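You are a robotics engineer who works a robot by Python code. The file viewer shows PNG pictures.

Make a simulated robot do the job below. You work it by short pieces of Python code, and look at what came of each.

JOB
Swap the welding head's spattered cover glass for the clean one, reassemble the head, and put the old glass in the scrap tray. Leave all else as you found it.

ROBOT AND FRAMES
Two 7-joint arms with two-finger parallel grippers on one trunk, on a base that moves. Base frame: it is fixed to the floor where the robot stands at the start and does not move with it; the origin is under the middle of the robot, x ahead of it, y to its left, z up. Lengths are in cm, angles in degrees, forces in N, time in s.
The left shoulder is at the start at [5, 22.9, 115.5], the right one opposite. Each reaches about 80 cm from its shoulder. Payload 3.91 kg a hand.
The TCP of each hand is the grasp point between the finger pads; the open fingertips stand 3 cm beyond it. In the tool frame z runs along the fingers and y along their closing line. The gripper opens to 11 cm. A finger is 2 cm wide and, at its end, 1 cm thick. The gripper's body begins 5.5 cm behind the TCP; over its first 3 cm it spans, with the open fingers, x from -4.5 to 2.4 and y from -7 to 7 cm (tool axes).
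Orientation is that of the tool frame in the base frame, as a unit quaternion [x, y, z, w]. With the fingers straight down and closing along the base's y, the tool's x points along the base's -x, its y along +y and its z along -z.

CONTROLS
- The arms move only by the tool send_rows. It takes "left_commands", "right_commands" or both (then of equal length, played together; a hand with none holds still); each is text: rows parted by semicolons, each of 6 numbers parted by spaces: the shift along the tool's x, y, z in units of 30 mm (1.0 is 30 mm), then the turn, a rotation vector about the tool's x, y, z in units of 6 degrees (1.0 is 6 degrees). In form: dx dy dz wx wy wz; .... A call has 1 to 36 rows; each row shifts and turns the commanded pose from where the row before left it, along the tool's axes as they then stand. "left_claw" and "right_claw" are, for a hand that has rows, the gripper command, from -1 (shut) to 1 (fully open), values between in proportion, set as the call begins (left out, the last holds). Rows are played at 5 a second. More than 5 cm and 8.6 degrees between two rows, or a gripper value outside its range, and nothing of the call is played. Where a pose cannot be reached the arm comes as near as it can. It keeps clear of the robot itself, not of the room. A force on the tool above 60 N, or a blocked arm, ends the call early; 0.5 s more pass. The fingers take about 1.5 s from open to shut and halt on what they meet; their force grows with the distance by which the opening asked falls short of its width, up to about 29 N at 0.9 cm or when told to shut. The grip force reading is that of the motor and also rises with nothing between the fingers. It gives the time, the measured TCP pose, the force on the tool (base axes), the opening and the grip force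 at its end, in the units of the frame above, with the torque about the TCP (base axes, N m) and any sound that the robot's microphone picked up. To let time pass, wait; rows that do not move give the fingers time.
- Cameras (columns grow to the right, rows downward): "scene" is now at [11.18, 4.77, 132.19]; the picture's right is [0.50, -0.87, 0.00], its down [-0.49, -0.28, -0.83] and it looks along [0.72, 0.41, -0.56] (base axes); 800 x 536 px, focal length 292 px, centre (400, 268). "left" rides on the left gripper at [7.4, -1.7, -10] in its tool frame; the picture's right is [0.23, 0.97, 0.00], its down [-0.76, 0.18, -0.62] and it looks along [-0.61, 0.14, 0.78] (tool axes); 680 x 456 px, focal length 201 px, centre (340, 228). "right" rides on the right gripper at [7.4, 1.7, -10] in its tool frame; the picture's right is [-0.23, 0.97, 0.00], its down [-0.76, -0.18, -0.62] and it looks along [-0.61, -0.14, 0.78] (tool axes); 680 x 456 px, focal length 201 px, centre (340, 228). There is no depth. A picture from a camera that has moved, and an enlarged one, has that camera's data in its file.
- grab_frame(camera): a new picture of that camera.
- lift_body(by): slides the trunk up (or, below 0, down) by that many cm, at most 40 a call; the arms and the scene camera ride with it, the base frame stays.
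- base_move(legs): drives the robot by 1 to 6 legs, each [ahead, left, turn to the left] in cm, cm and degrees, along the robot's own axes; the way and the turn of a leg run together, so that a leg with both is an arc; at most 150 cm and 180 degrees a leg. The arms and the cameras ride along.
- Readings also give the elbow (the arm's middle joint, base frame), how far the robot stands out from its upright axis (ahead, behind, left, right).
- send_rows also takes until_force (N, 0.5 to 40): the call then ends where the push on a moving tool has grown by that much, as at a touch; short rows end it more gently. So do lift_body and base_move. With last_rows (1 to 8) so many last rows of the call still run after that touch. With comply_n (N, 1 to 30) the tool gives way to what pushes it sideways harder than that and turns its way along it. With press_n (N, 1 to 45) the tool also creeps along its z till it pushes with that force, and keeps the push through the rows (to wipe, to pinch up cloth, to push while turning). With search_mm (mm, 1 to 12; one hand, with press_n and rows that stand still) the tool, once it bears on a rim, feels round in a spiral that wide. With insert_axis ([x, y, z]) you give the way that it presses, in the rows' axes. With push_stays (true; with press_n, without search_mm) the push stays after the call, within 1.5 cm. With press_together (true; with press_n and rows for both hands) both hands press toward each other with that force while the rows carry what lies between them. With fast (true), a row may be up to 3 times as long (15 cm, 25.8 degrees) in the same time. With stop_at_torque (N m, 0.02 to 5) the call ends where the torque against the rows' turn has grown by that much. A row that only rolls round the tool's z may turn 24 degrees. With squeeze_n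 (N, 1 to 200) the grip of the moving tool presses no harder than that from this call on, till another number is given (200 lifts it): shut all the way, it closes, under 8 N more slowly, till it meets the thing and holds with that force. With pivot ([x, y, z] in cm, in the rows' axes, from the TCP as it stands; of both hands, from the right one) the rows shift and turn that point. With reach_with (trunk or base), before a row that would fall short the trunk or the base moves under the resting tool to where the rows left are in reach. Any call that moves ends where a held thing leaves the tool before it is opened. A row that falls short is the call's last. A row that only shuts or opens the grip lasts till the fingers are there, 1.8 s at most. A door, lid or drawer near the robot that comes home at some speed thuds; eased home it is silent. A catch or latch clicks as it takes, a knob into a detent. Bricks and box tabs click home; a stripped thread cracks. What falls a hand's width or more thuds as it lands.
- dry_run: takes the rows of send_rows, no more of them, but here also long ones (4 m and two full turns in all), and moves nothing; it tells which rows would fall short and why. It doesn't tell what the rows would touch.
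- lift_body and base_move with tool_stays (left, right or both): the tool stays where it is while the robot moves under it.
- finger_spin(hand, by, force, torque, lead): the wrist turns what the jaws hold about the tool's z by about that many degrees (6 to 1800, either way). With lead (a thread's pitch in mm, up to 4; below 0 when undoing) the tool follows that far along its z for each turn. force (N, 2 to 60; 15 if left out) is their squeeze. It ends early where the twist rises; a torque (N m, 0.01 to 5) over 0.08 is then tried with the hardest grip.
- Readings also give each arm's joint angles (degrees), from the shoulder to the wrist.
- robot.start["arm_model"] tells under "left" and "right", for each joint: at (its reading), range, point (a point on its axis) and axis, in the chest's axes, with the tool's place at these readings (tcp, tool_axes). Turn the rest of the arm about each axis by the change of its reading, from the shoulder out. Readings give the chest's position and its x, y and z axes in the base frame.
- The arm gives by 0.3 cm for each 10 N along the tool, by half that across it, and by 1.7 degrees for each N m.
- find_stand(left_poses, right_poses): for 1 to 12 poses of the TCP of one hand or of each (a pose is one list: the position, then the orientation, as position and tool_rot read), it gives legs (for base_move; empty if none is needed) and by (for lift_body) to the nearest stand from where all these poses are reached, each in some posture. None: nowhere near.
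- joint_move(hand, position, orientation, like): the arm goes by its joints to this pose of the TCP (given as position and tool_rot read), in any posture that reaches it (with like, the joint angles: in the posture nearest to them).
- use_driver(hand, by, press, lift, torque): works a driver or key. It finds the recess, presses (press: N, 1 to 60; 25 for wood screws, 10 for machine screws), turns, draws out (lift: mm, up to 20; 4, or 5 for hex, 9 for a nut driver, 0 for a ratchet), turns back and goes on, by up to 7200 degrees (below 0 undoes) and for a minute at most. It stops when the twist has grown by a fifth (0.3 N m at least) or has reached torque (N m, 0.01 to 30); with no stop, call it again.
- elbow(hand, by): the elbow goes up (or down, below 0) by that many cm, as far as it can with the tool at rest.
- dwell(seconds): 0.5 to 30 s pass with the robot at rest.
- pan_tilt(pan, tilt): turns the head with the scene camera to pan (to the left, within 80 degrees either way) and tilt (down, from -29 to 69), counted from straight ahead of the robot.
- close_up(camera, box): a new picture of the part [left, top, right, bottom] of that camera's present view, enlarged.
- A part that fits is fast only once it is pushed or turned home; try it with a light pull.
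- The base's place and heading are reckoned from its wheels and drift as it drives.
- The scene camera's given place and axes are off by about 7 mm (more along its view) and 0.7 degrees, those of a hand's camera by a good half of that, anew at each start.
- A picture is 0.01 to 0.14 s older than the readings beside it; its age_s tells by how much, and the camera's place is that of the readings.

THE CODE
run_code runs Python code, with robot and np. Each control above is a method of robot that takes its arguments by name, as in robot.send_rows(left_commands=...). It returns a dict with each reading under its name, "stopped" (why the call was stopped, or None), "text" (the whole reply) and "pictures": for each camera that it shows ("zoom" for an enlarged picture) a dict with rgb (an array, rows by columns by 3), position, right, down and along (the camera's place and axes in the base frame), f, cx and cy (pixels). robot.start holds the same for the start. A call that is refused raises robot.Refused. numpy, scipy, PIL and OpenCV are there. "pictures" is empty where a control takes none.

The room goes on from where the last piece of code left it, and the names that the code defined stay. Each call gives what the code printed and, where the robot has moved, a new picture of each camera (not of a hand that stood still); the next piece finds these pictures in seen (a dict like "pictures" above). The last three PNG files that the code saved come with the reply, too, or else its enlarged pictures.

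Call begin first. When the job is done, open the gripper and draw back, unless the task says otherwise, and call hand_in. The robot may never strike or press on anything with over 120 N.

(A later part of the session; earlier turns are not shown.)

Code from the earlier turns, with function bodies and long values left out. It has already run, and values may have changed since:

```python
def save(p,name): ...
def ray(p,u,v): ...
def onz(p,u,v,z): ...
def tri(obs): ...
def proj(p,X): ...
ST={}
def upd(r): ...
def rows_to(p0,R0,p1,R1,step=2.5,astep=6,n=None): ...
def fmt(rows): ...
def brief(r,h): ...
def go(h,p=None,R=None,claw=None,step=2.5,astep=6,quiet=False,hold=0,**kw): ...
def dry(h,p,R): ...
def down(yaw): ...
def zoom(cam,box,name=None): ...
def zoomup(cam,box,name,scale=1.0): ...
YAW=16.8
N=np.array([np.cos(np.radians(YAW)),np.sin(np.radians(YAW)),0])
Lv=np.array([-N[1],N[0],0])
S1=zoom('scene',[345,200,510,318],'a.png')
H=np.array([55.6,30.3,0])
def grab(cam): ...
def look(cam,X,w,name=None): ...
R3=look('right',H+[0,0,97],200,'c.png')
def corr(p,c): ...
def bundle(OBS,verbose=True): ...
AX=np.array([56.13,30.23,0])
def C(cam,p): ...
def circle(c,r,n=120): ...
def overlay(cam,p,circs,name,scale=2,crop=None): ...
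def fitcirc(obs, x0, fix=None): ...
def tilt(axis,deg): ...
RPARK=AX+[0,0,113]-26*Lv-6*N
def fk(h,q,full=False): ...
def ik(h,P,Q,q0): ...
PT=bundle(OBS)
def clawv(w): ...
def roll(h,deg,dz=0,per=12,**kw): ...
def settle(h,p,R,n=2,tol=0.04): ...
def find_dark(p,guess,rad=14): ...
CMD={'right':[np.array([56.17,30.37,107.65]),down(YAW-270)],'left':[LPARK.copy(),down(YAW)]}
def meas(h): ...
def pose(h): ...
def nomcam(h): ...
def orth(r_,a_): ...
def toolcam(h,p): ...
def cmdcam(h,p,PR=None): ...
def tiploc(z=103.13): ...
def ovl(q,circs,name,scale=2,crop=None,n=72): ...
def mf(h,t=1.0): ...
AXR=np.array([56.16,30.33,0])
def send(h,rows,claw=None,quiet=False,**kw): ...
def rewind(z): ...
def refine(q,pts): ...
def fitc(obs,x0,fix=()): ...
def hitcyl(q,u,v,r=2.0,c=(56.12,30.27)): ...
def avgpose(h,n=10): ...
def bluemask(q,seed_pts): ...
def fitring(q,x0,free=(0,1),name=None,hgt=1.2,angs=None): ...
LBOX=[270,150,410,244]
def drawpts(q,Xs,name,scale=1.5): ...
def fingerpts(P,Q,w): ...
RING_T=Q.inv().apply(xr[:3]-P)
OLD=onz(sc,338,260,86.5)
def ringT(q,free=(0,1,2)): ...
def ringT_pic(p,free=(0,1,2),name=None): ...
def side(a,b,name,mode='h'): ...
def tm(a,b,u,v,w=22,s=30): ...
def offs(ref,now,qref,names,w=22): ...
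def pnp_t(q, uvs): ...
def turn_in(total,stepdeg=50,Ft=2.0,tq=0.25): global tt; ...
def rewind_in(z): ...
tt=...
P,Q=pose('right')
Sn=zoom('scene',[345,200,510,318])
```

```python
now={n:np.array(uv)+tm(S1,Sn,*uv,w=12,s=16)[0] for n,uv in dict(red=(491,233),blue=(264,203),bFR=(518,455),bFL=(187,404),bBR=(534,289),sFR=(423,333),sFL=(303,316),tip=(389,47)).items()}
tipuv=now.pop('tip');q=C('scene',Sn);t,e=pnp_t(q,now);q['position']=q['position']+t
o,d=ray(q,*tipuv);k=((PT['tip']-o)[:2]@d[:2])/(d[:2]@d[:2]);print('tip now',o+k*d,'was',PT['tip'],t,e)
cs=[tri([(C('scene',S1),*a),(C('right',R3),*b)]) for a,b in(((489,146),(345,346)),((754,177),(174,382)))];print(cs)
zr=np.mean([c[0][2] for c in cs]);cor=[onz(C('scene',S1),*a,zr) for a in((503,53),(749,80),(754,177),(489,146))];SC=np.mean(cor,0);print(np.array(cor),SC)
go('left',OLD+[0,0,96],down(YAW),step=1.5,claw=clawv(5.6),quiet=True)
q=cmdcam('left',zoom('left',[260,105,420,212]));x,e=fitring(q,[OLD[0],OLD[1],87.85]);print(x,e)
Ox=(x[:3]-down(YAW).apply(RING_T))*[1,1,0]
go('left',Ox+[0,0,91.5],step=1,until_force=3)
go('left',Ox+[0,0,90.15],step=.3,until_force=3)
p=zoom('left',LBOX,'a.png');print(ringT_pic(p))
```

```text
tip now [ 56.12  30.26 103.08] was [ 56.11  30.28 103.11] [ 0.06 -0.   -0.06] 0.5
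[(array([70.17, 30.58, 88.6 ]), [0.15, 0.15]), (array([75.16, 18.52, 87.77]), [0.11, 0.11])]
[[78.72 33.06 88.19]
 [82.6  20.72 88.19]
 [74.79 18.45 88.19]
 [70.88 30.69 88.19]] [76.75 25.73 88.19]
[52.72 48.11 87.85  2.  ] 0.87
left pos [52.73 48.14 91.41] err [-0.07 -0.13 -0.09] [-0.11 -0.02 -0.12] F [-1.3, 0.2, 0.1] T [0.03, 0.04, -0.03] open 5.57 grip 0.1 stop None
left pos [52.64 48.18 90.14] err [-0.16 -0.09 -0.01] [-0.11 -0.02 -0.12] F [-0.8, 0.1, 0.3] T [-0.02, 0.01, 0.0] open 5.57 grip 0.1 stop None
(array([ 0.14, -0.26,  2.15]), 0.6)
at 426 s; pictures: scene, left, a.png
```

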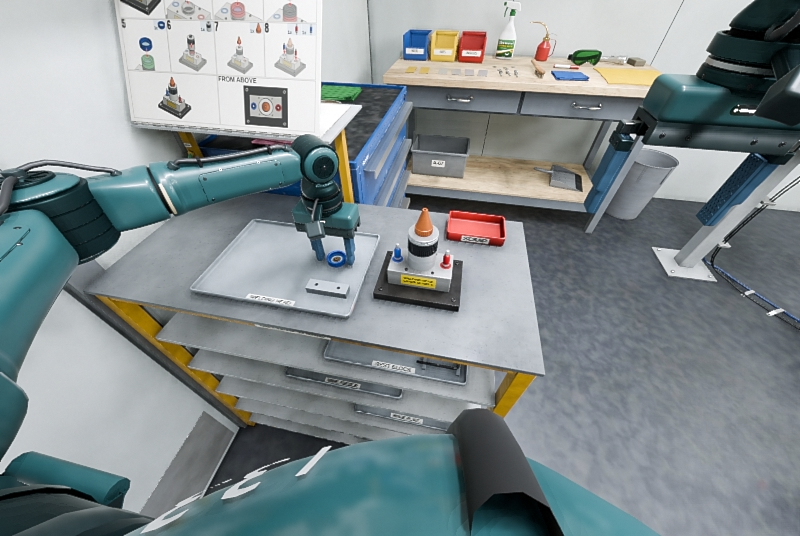

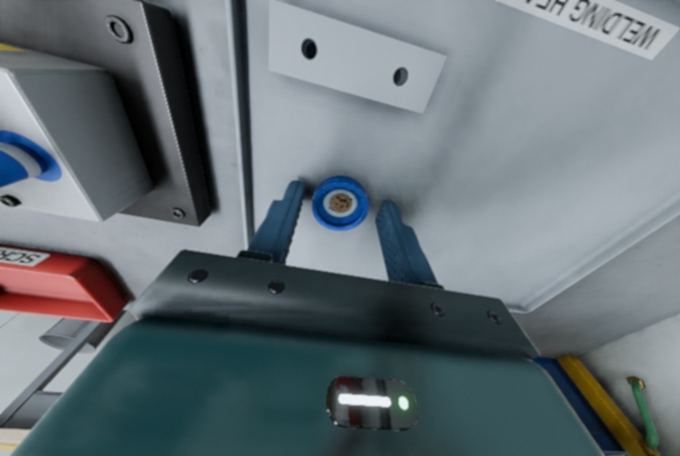

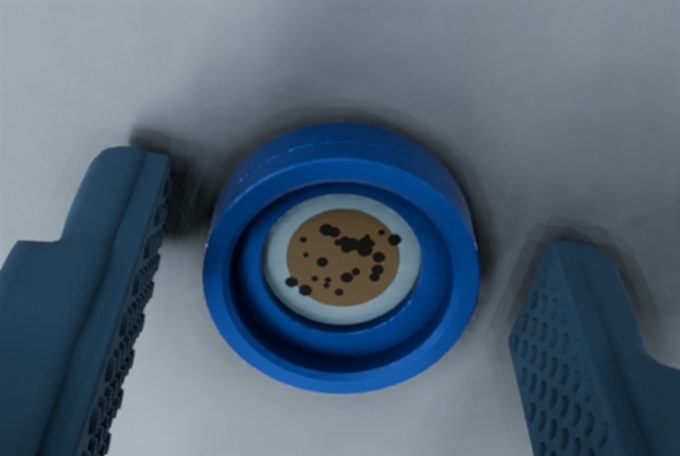

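```python
send('left',[[0,-0.12/3,0.05/3,0,0,0],[0]*6],quiet=True)
send('left',[[0]*6]*8,claw=-1,squeeze_n=10)
P=pose('left')[0]
go('left',P+[0,0,3],step=.8,quiet=True)
go('left',P*[1,1,0]+[0,0,112]-4*N,step=1.5)
go('right',[44,-9,112],down(YAW))
r=upd(robot.base_move(legs=[[0,0,-35]]));print(r['text'])
for h in('left','right'): CMD[h]=list(meas(h))
upd(robot.pan_tilt(pan=35,tilt=42))
dry('left',SC*[1,1,0]+[0,0,90],down(YAW))
```

```text
left pos [52.67 48.   90.01] err [-0.17 -0.16 -0.09] [-0.11 -0.02 -0.12] F [-0.3, -0.3, 0.7] T [-0.01, 0.05, -0.01] open 3.95 grip 8.7 stop None
left pos [ 48.71  46.78 111.99] err [-0.3  -0.22 -0.01] [-0.11 -0.02 -0.12] F [-0.1, 0.2, -0.4] T [0.02, 0.05, 0.0] open 3.95 grip 8.5 stop None
right pos [ 44.26  -8.84 112.1 ] err [0.26 0.16 0.1 ] [ 0.13 -0.1   0.11] F [0.5, 0.2, 0.4] T [0.03, 0.02, 0.01] open 11.02 grip 0.0 stop None
time: 437.8
left_position: [62.95, 17.01, 111.95]
left_tool_rot: [0.165, 0.986, 0.001, -0.001]
left_contact_force: [0.4, 0.0, -0.3]
left_wrist_torque: [0.01, -0.01, -0.01]
left_opening: 3.95
left_grasp_force: 8.4
left_joint angles: [106.8, 44.9, -85.5, 89.5, 102.2, -106.3, 46.7]
left_elbow: [49.48, 42.56, 121.62]
right_position: [26.6, -25.61, 112.02]
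right_tool_rot: [0.163, 0.987, 0.001, 0.001]
right_contact_force: [-1.2, -1.0, 0.4]
right_wrist_torque: [0.01, 0.0, 0.03]
right_opening: 11.02
right_grasp_force: 0.0
right_joint angles: [116.0, 75.3, -80.1, 132.4, -60.1, 110.2, -116.9]
right_elbow: [5.48, -43.81, 119.62]
trunk travel left (down, up): [-37.1, 13.2]
robot x, y, heading: [9.35, 10.14, -19.1]
stands out: [53.2, 29.5, 49.8, 58.7]
chest position: [9.57, 10.13, 115.18]
chest axes: [[0.9462, -0.3235, 0.0], [0.3235, 0.9462, 0.0004], [-0.0001, -0.0003, 1.0]]
head pan, tilt: [12.0, 44.9]
every row is in reach
at 439 s; pictures: scene, right, left
```

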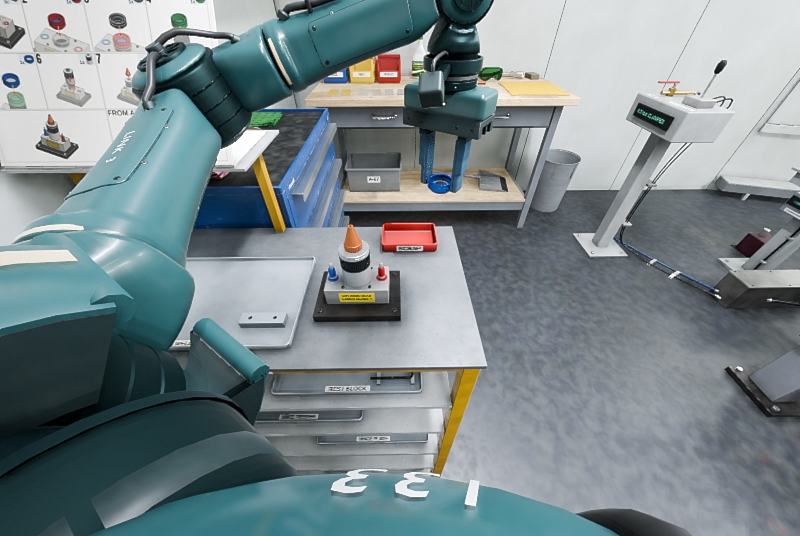

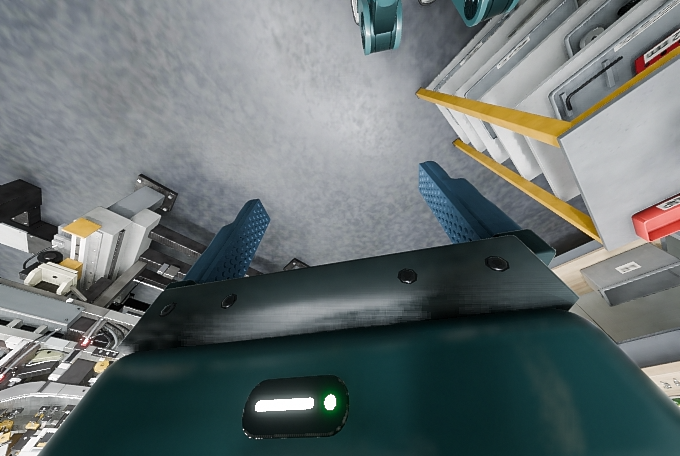

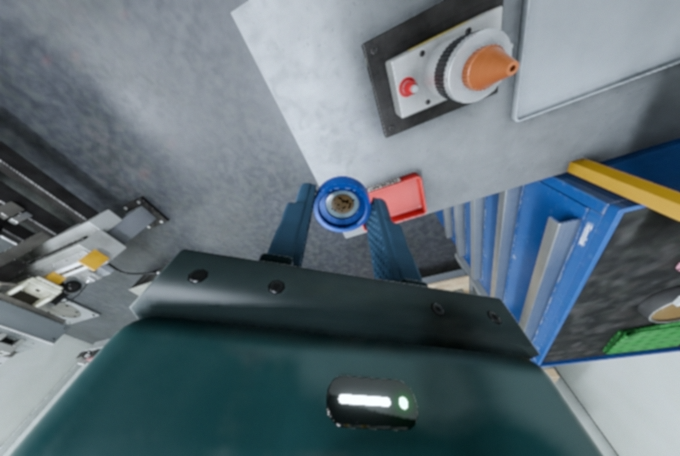

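```python
def clear(h):
    P,Q,pts=fk(h,ST[h+'_joint angles'],1);seg=[pts[1],pts[3],pts[5]];o=[]
    for X in(PT['tip'],np.array([65.7,56,105])):
        o.append(round(min(np.linalg.norm(a+(b-a)*t-X) for a,b in zip(seg,seg[1:]) for t in np.linspace(0,1,40)),1))
    print('elbow',pts[3],'wrist',pts[5],'axis distance to nozzle tip, shelf corner',o)
SC0=SC*[1,1,0]
go('left',SC0+[0,0,108],down(YAW),step=1.5,until_force=6);clear('left')
go('left',SC0+[0,0,98],down(YAW),step=1,until_force=4);clear('left')
q=cmdcam('left',zoom('left',[230,90,450,238]));drawpts(q,cor+[SC],'a.png')
```

```text
left pos [ 76.77  25.72 107.7 ] err [ 0.02 -0.01 -0.3 ] [-0.11 -0.02  0.22] F [-0.3, -0.8, -0.8] T [0.01, 0.03, -0.05] open 3.95 grip 8.3 stop None
elbow [ 50.75  39.52 120.51] wrist [ 76.76  25.78 126.72] axis distance to nozzle tip, shelf corner [np.float64(19.7), np.float64(27.0)]
left pos [76.72 25.82 97.84] err [-0.03  0.09 -0.16] [-0.11 -0.02  0.11] F [0.3, -0.7, -0.6] T [0.02, 0.02, -0.04] open 3.95 grip 8.7 stop None
elbow [ 50.78  40.92 115.89] wrist [ 76.75  25.78 116.86] axis distance to nozzle tip, shelf corner [np.float64(14.6), np.float64(23.3)]
at 451 s; pictures: scene, left, a.png
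```

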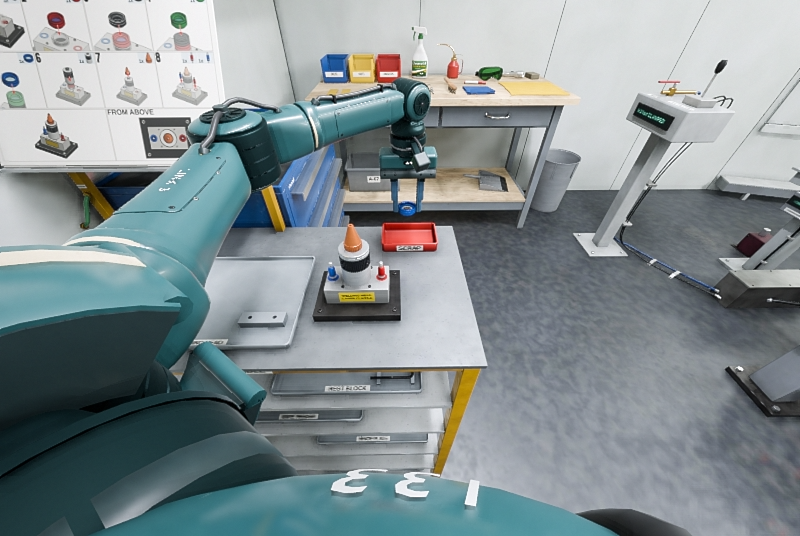

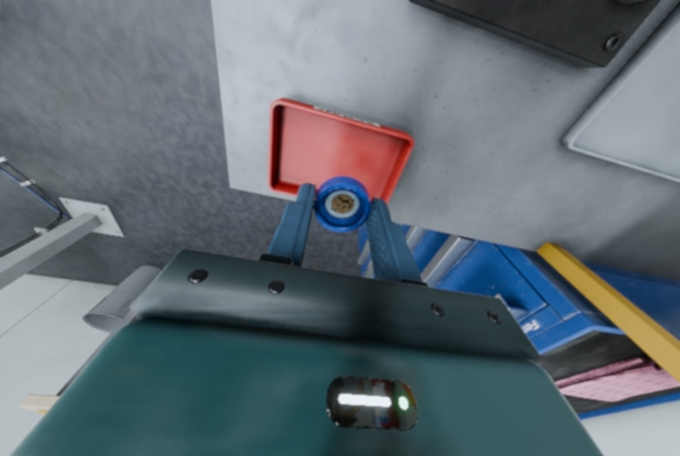

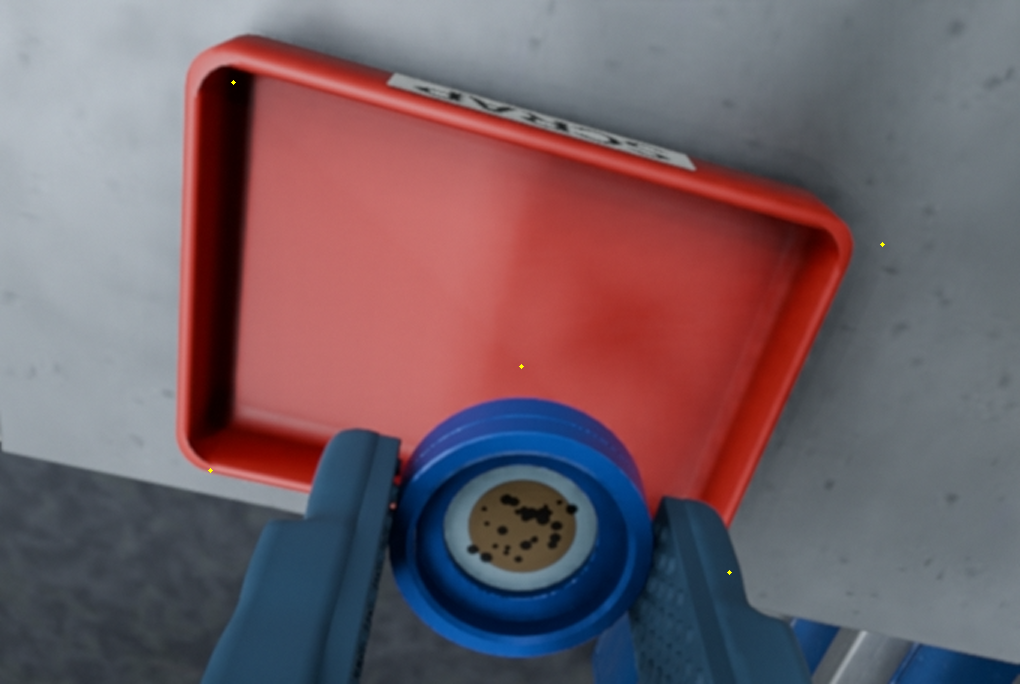

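```python
SC0=SC0-0.7*Lv-0.3*N
go('left',SC0+[0,0,94],step=.8,until_force=3);clear('left')
r=go('left',SC0+[0,0,91.3],step=.5,until_force=3);clear('left')
if not r['stopped']: r=go('left',SC0+[0,0,89.5],step=.12,until_force=2)
print(pose('left')[0],mf('left',.6));clear('left')
look('scene',SC,90,'a.png');
```

```text
left pos [76.71 24.94 93.76] err [ 0.05 -0.03 -0.24] [-0.11 -0.02  0.11] F [0.9, 0.3, 1.1] T [0.0, 0.01, 0.0] open 3.95 grip 8.1 stop None
elbow [ 50.94  40.38 114.91] wrist [ 76.66  24.93 112.85] axis distance to nozzle tip, shelf corner [np.float64(12.6), np.float64(23.1)]
left pos [76.73 24.99 91.12] err [ 0.07  0.02 -0.18] [0.   0.   0.11] F [-1.0, -0.8, -0.2] T [-0.02, -0.01, -0.06] open 3.95 grip 8.1 stop None
elbow [ 50.98  40.19 113.63] wrist [ 76.64  24.91 110.1 ] axis distance to nozzle tip, shelf corner [np.float64(11.0), np.float64(22.6)]
left pos [76.68 25.04 89.89] err [ 0.02  0.07 -0.01] [-0.11 -0.02  0.11] F [-0.1, 0.1, 0.4] T [0.03, -0.03, 0.01] open 3.95 grip 8.3 stop stopped in row 12 (left hand): the force on the tool changed by as much as was asked; the commanded pose now lies on the row's line, as far along as the tool got
[76.66 24.97 89.9 ] [-0.12 -0.14  0.08]
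elbow [ 50.96  40.15 113.08] wrist [ 76.61  24.98 108.98] axis distance to nozzle tip, shelf corner [np.float64(10.4), np.float64(22.4)]
at 458 s; pictures: scene, left, a.png
```

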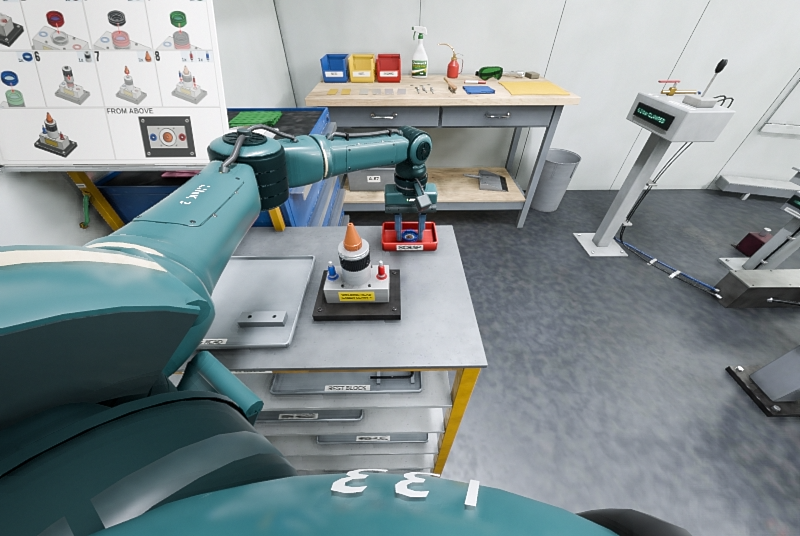

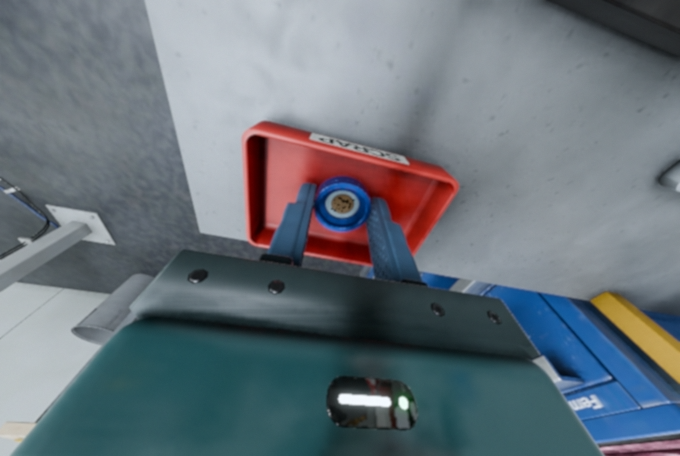

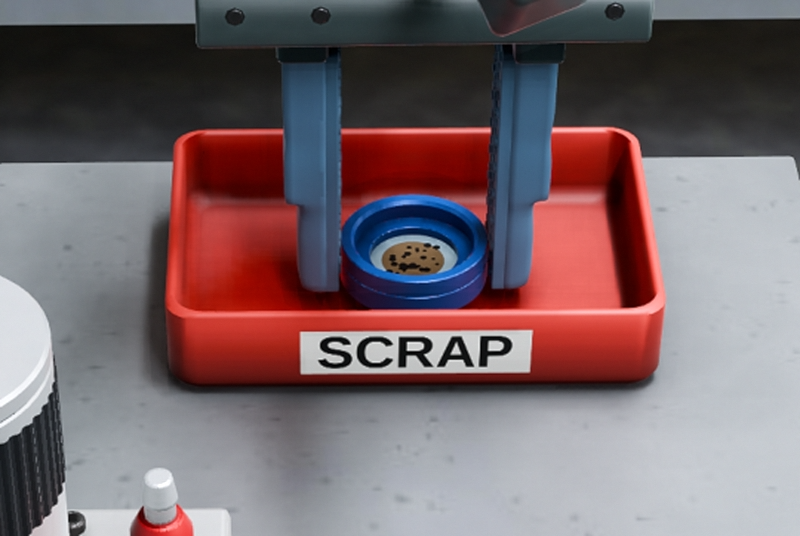

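```python
send('left',[[0]*6]*4,claw=clawv(5.5))
go('left',SC0+[0,0,96],step=.8,until_force=4)
go('left',SC0+[0,0,113],step=1.5,claw=1,until_force=6)
dry('left',[50,8,114],down(-19))
go('left',[56,10,114],down(-19),step=2)
go('left',[42,22,116],down(-19),step=2)
upd(robot.dwell(seconds=2))
look('scene',(SC+AX+[0,0,94])/2,150,'a.png');
```

```text
left pos [76.68 25.05 89.89] err [ 0.02  0.08 -0.01] [-0.11 -0.02  0.11] F [-0.5, 0.6, 0.0] T [0.01, -0.02, -0.01] open 5.44 grip 0.0 stop None
left pos [76.63 24.85 96.17] err [-0.03 -0.12  0.17] [-0.1  -0.13  0.11] F [-0.2, 0.5, 0.2] T [-0.02, -0.01, 0.01] open 5.44 grip 0.1 stop None
left pos [ 76.67  24.89 113.06] err [ 0.01 -0.08  0.06] [-0.1  -0.13  0.11] F [0.9, -0.3, 0.5] T [0.01, 0.03, -0.01] open 10.98 grip 0.0 stop None
every row is in reach
left pos [ 56.02   9.97 114.09] err [ 0.02 -0.03  0.09] [ 0.08 -0.24  0.24] F [0.4, 0.1, 0.0] T [-0.02, -0.02, 0.01] open 10.98 grip 0.1 stop None
left pos [ 41.97  22.03 116.05] err [-0.03  0.03  0.05] [-0.23  0.04  0.24] F [0.4, -0.3, -0.2] T [-0.02, 0.01, 0.0] open 10.98 grip 0.0 stop None
at 476 s; pictures: scene, left, a.png
```

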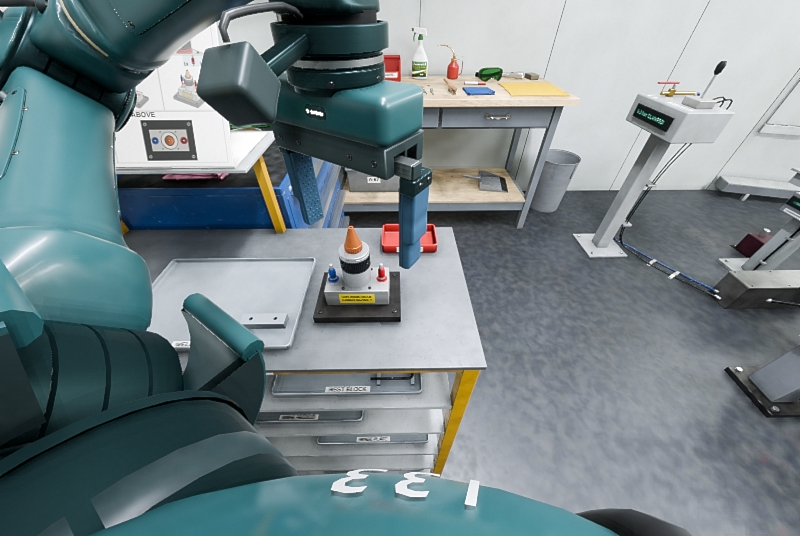

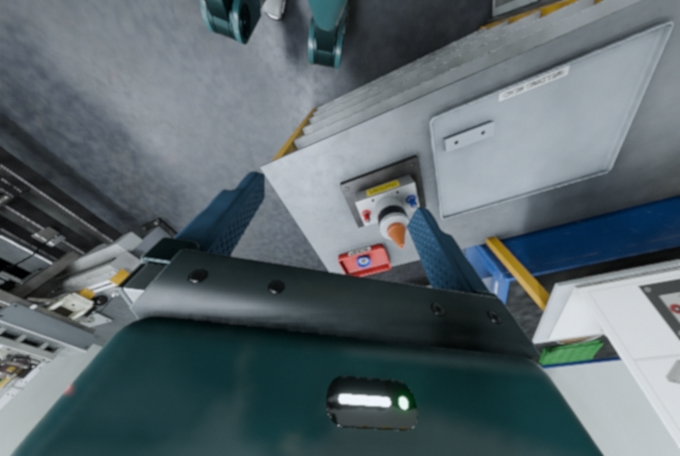

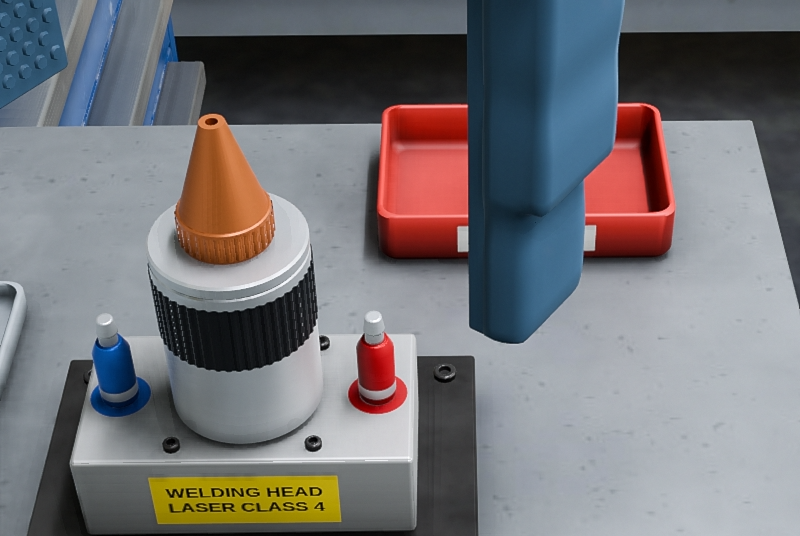

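```python
go('left',[48,6,116],down(-19),step=2)
look('scene',(SC+AX+[0,0,94])/2,150,'a.png');
```

```text
left pos [ 48.09   6.08 116.17] err [0.09 0.08 0.17] [-0.09  0.13  0.13] F [-0.8, 0.1, -0.1] T [-0.04, -0.01, -0.03] open 10.98 grip 0.0 stop None
at 479 s; pictures: scene, left, a.png
```

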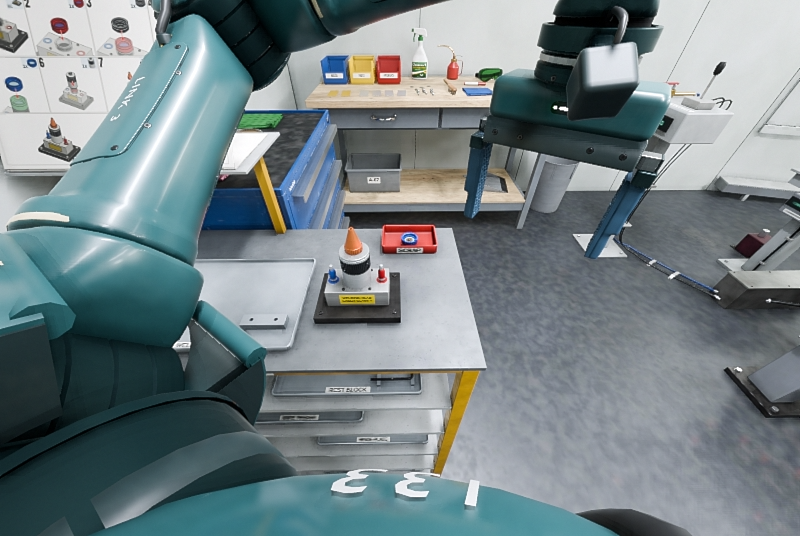

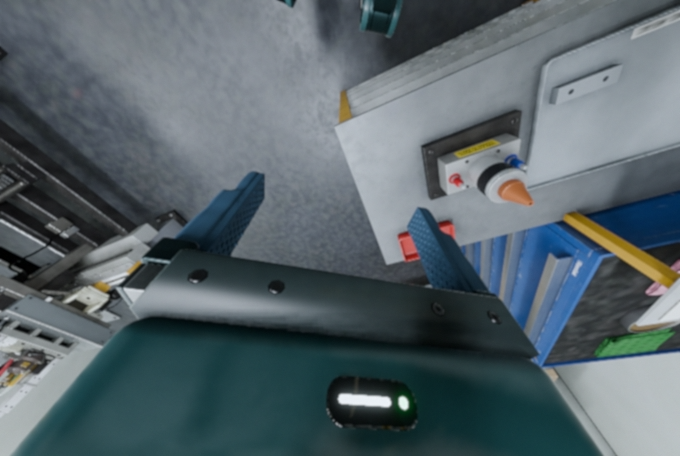

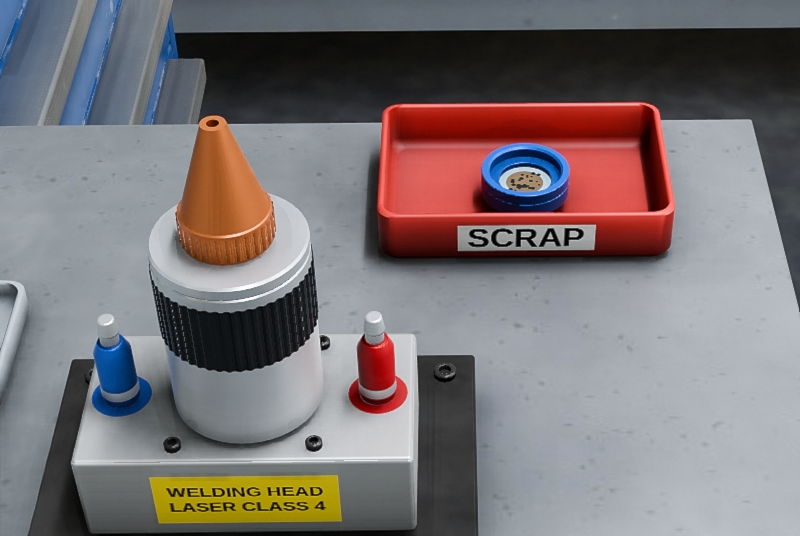

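Request:
hand_in()

```text
Handed in.
```

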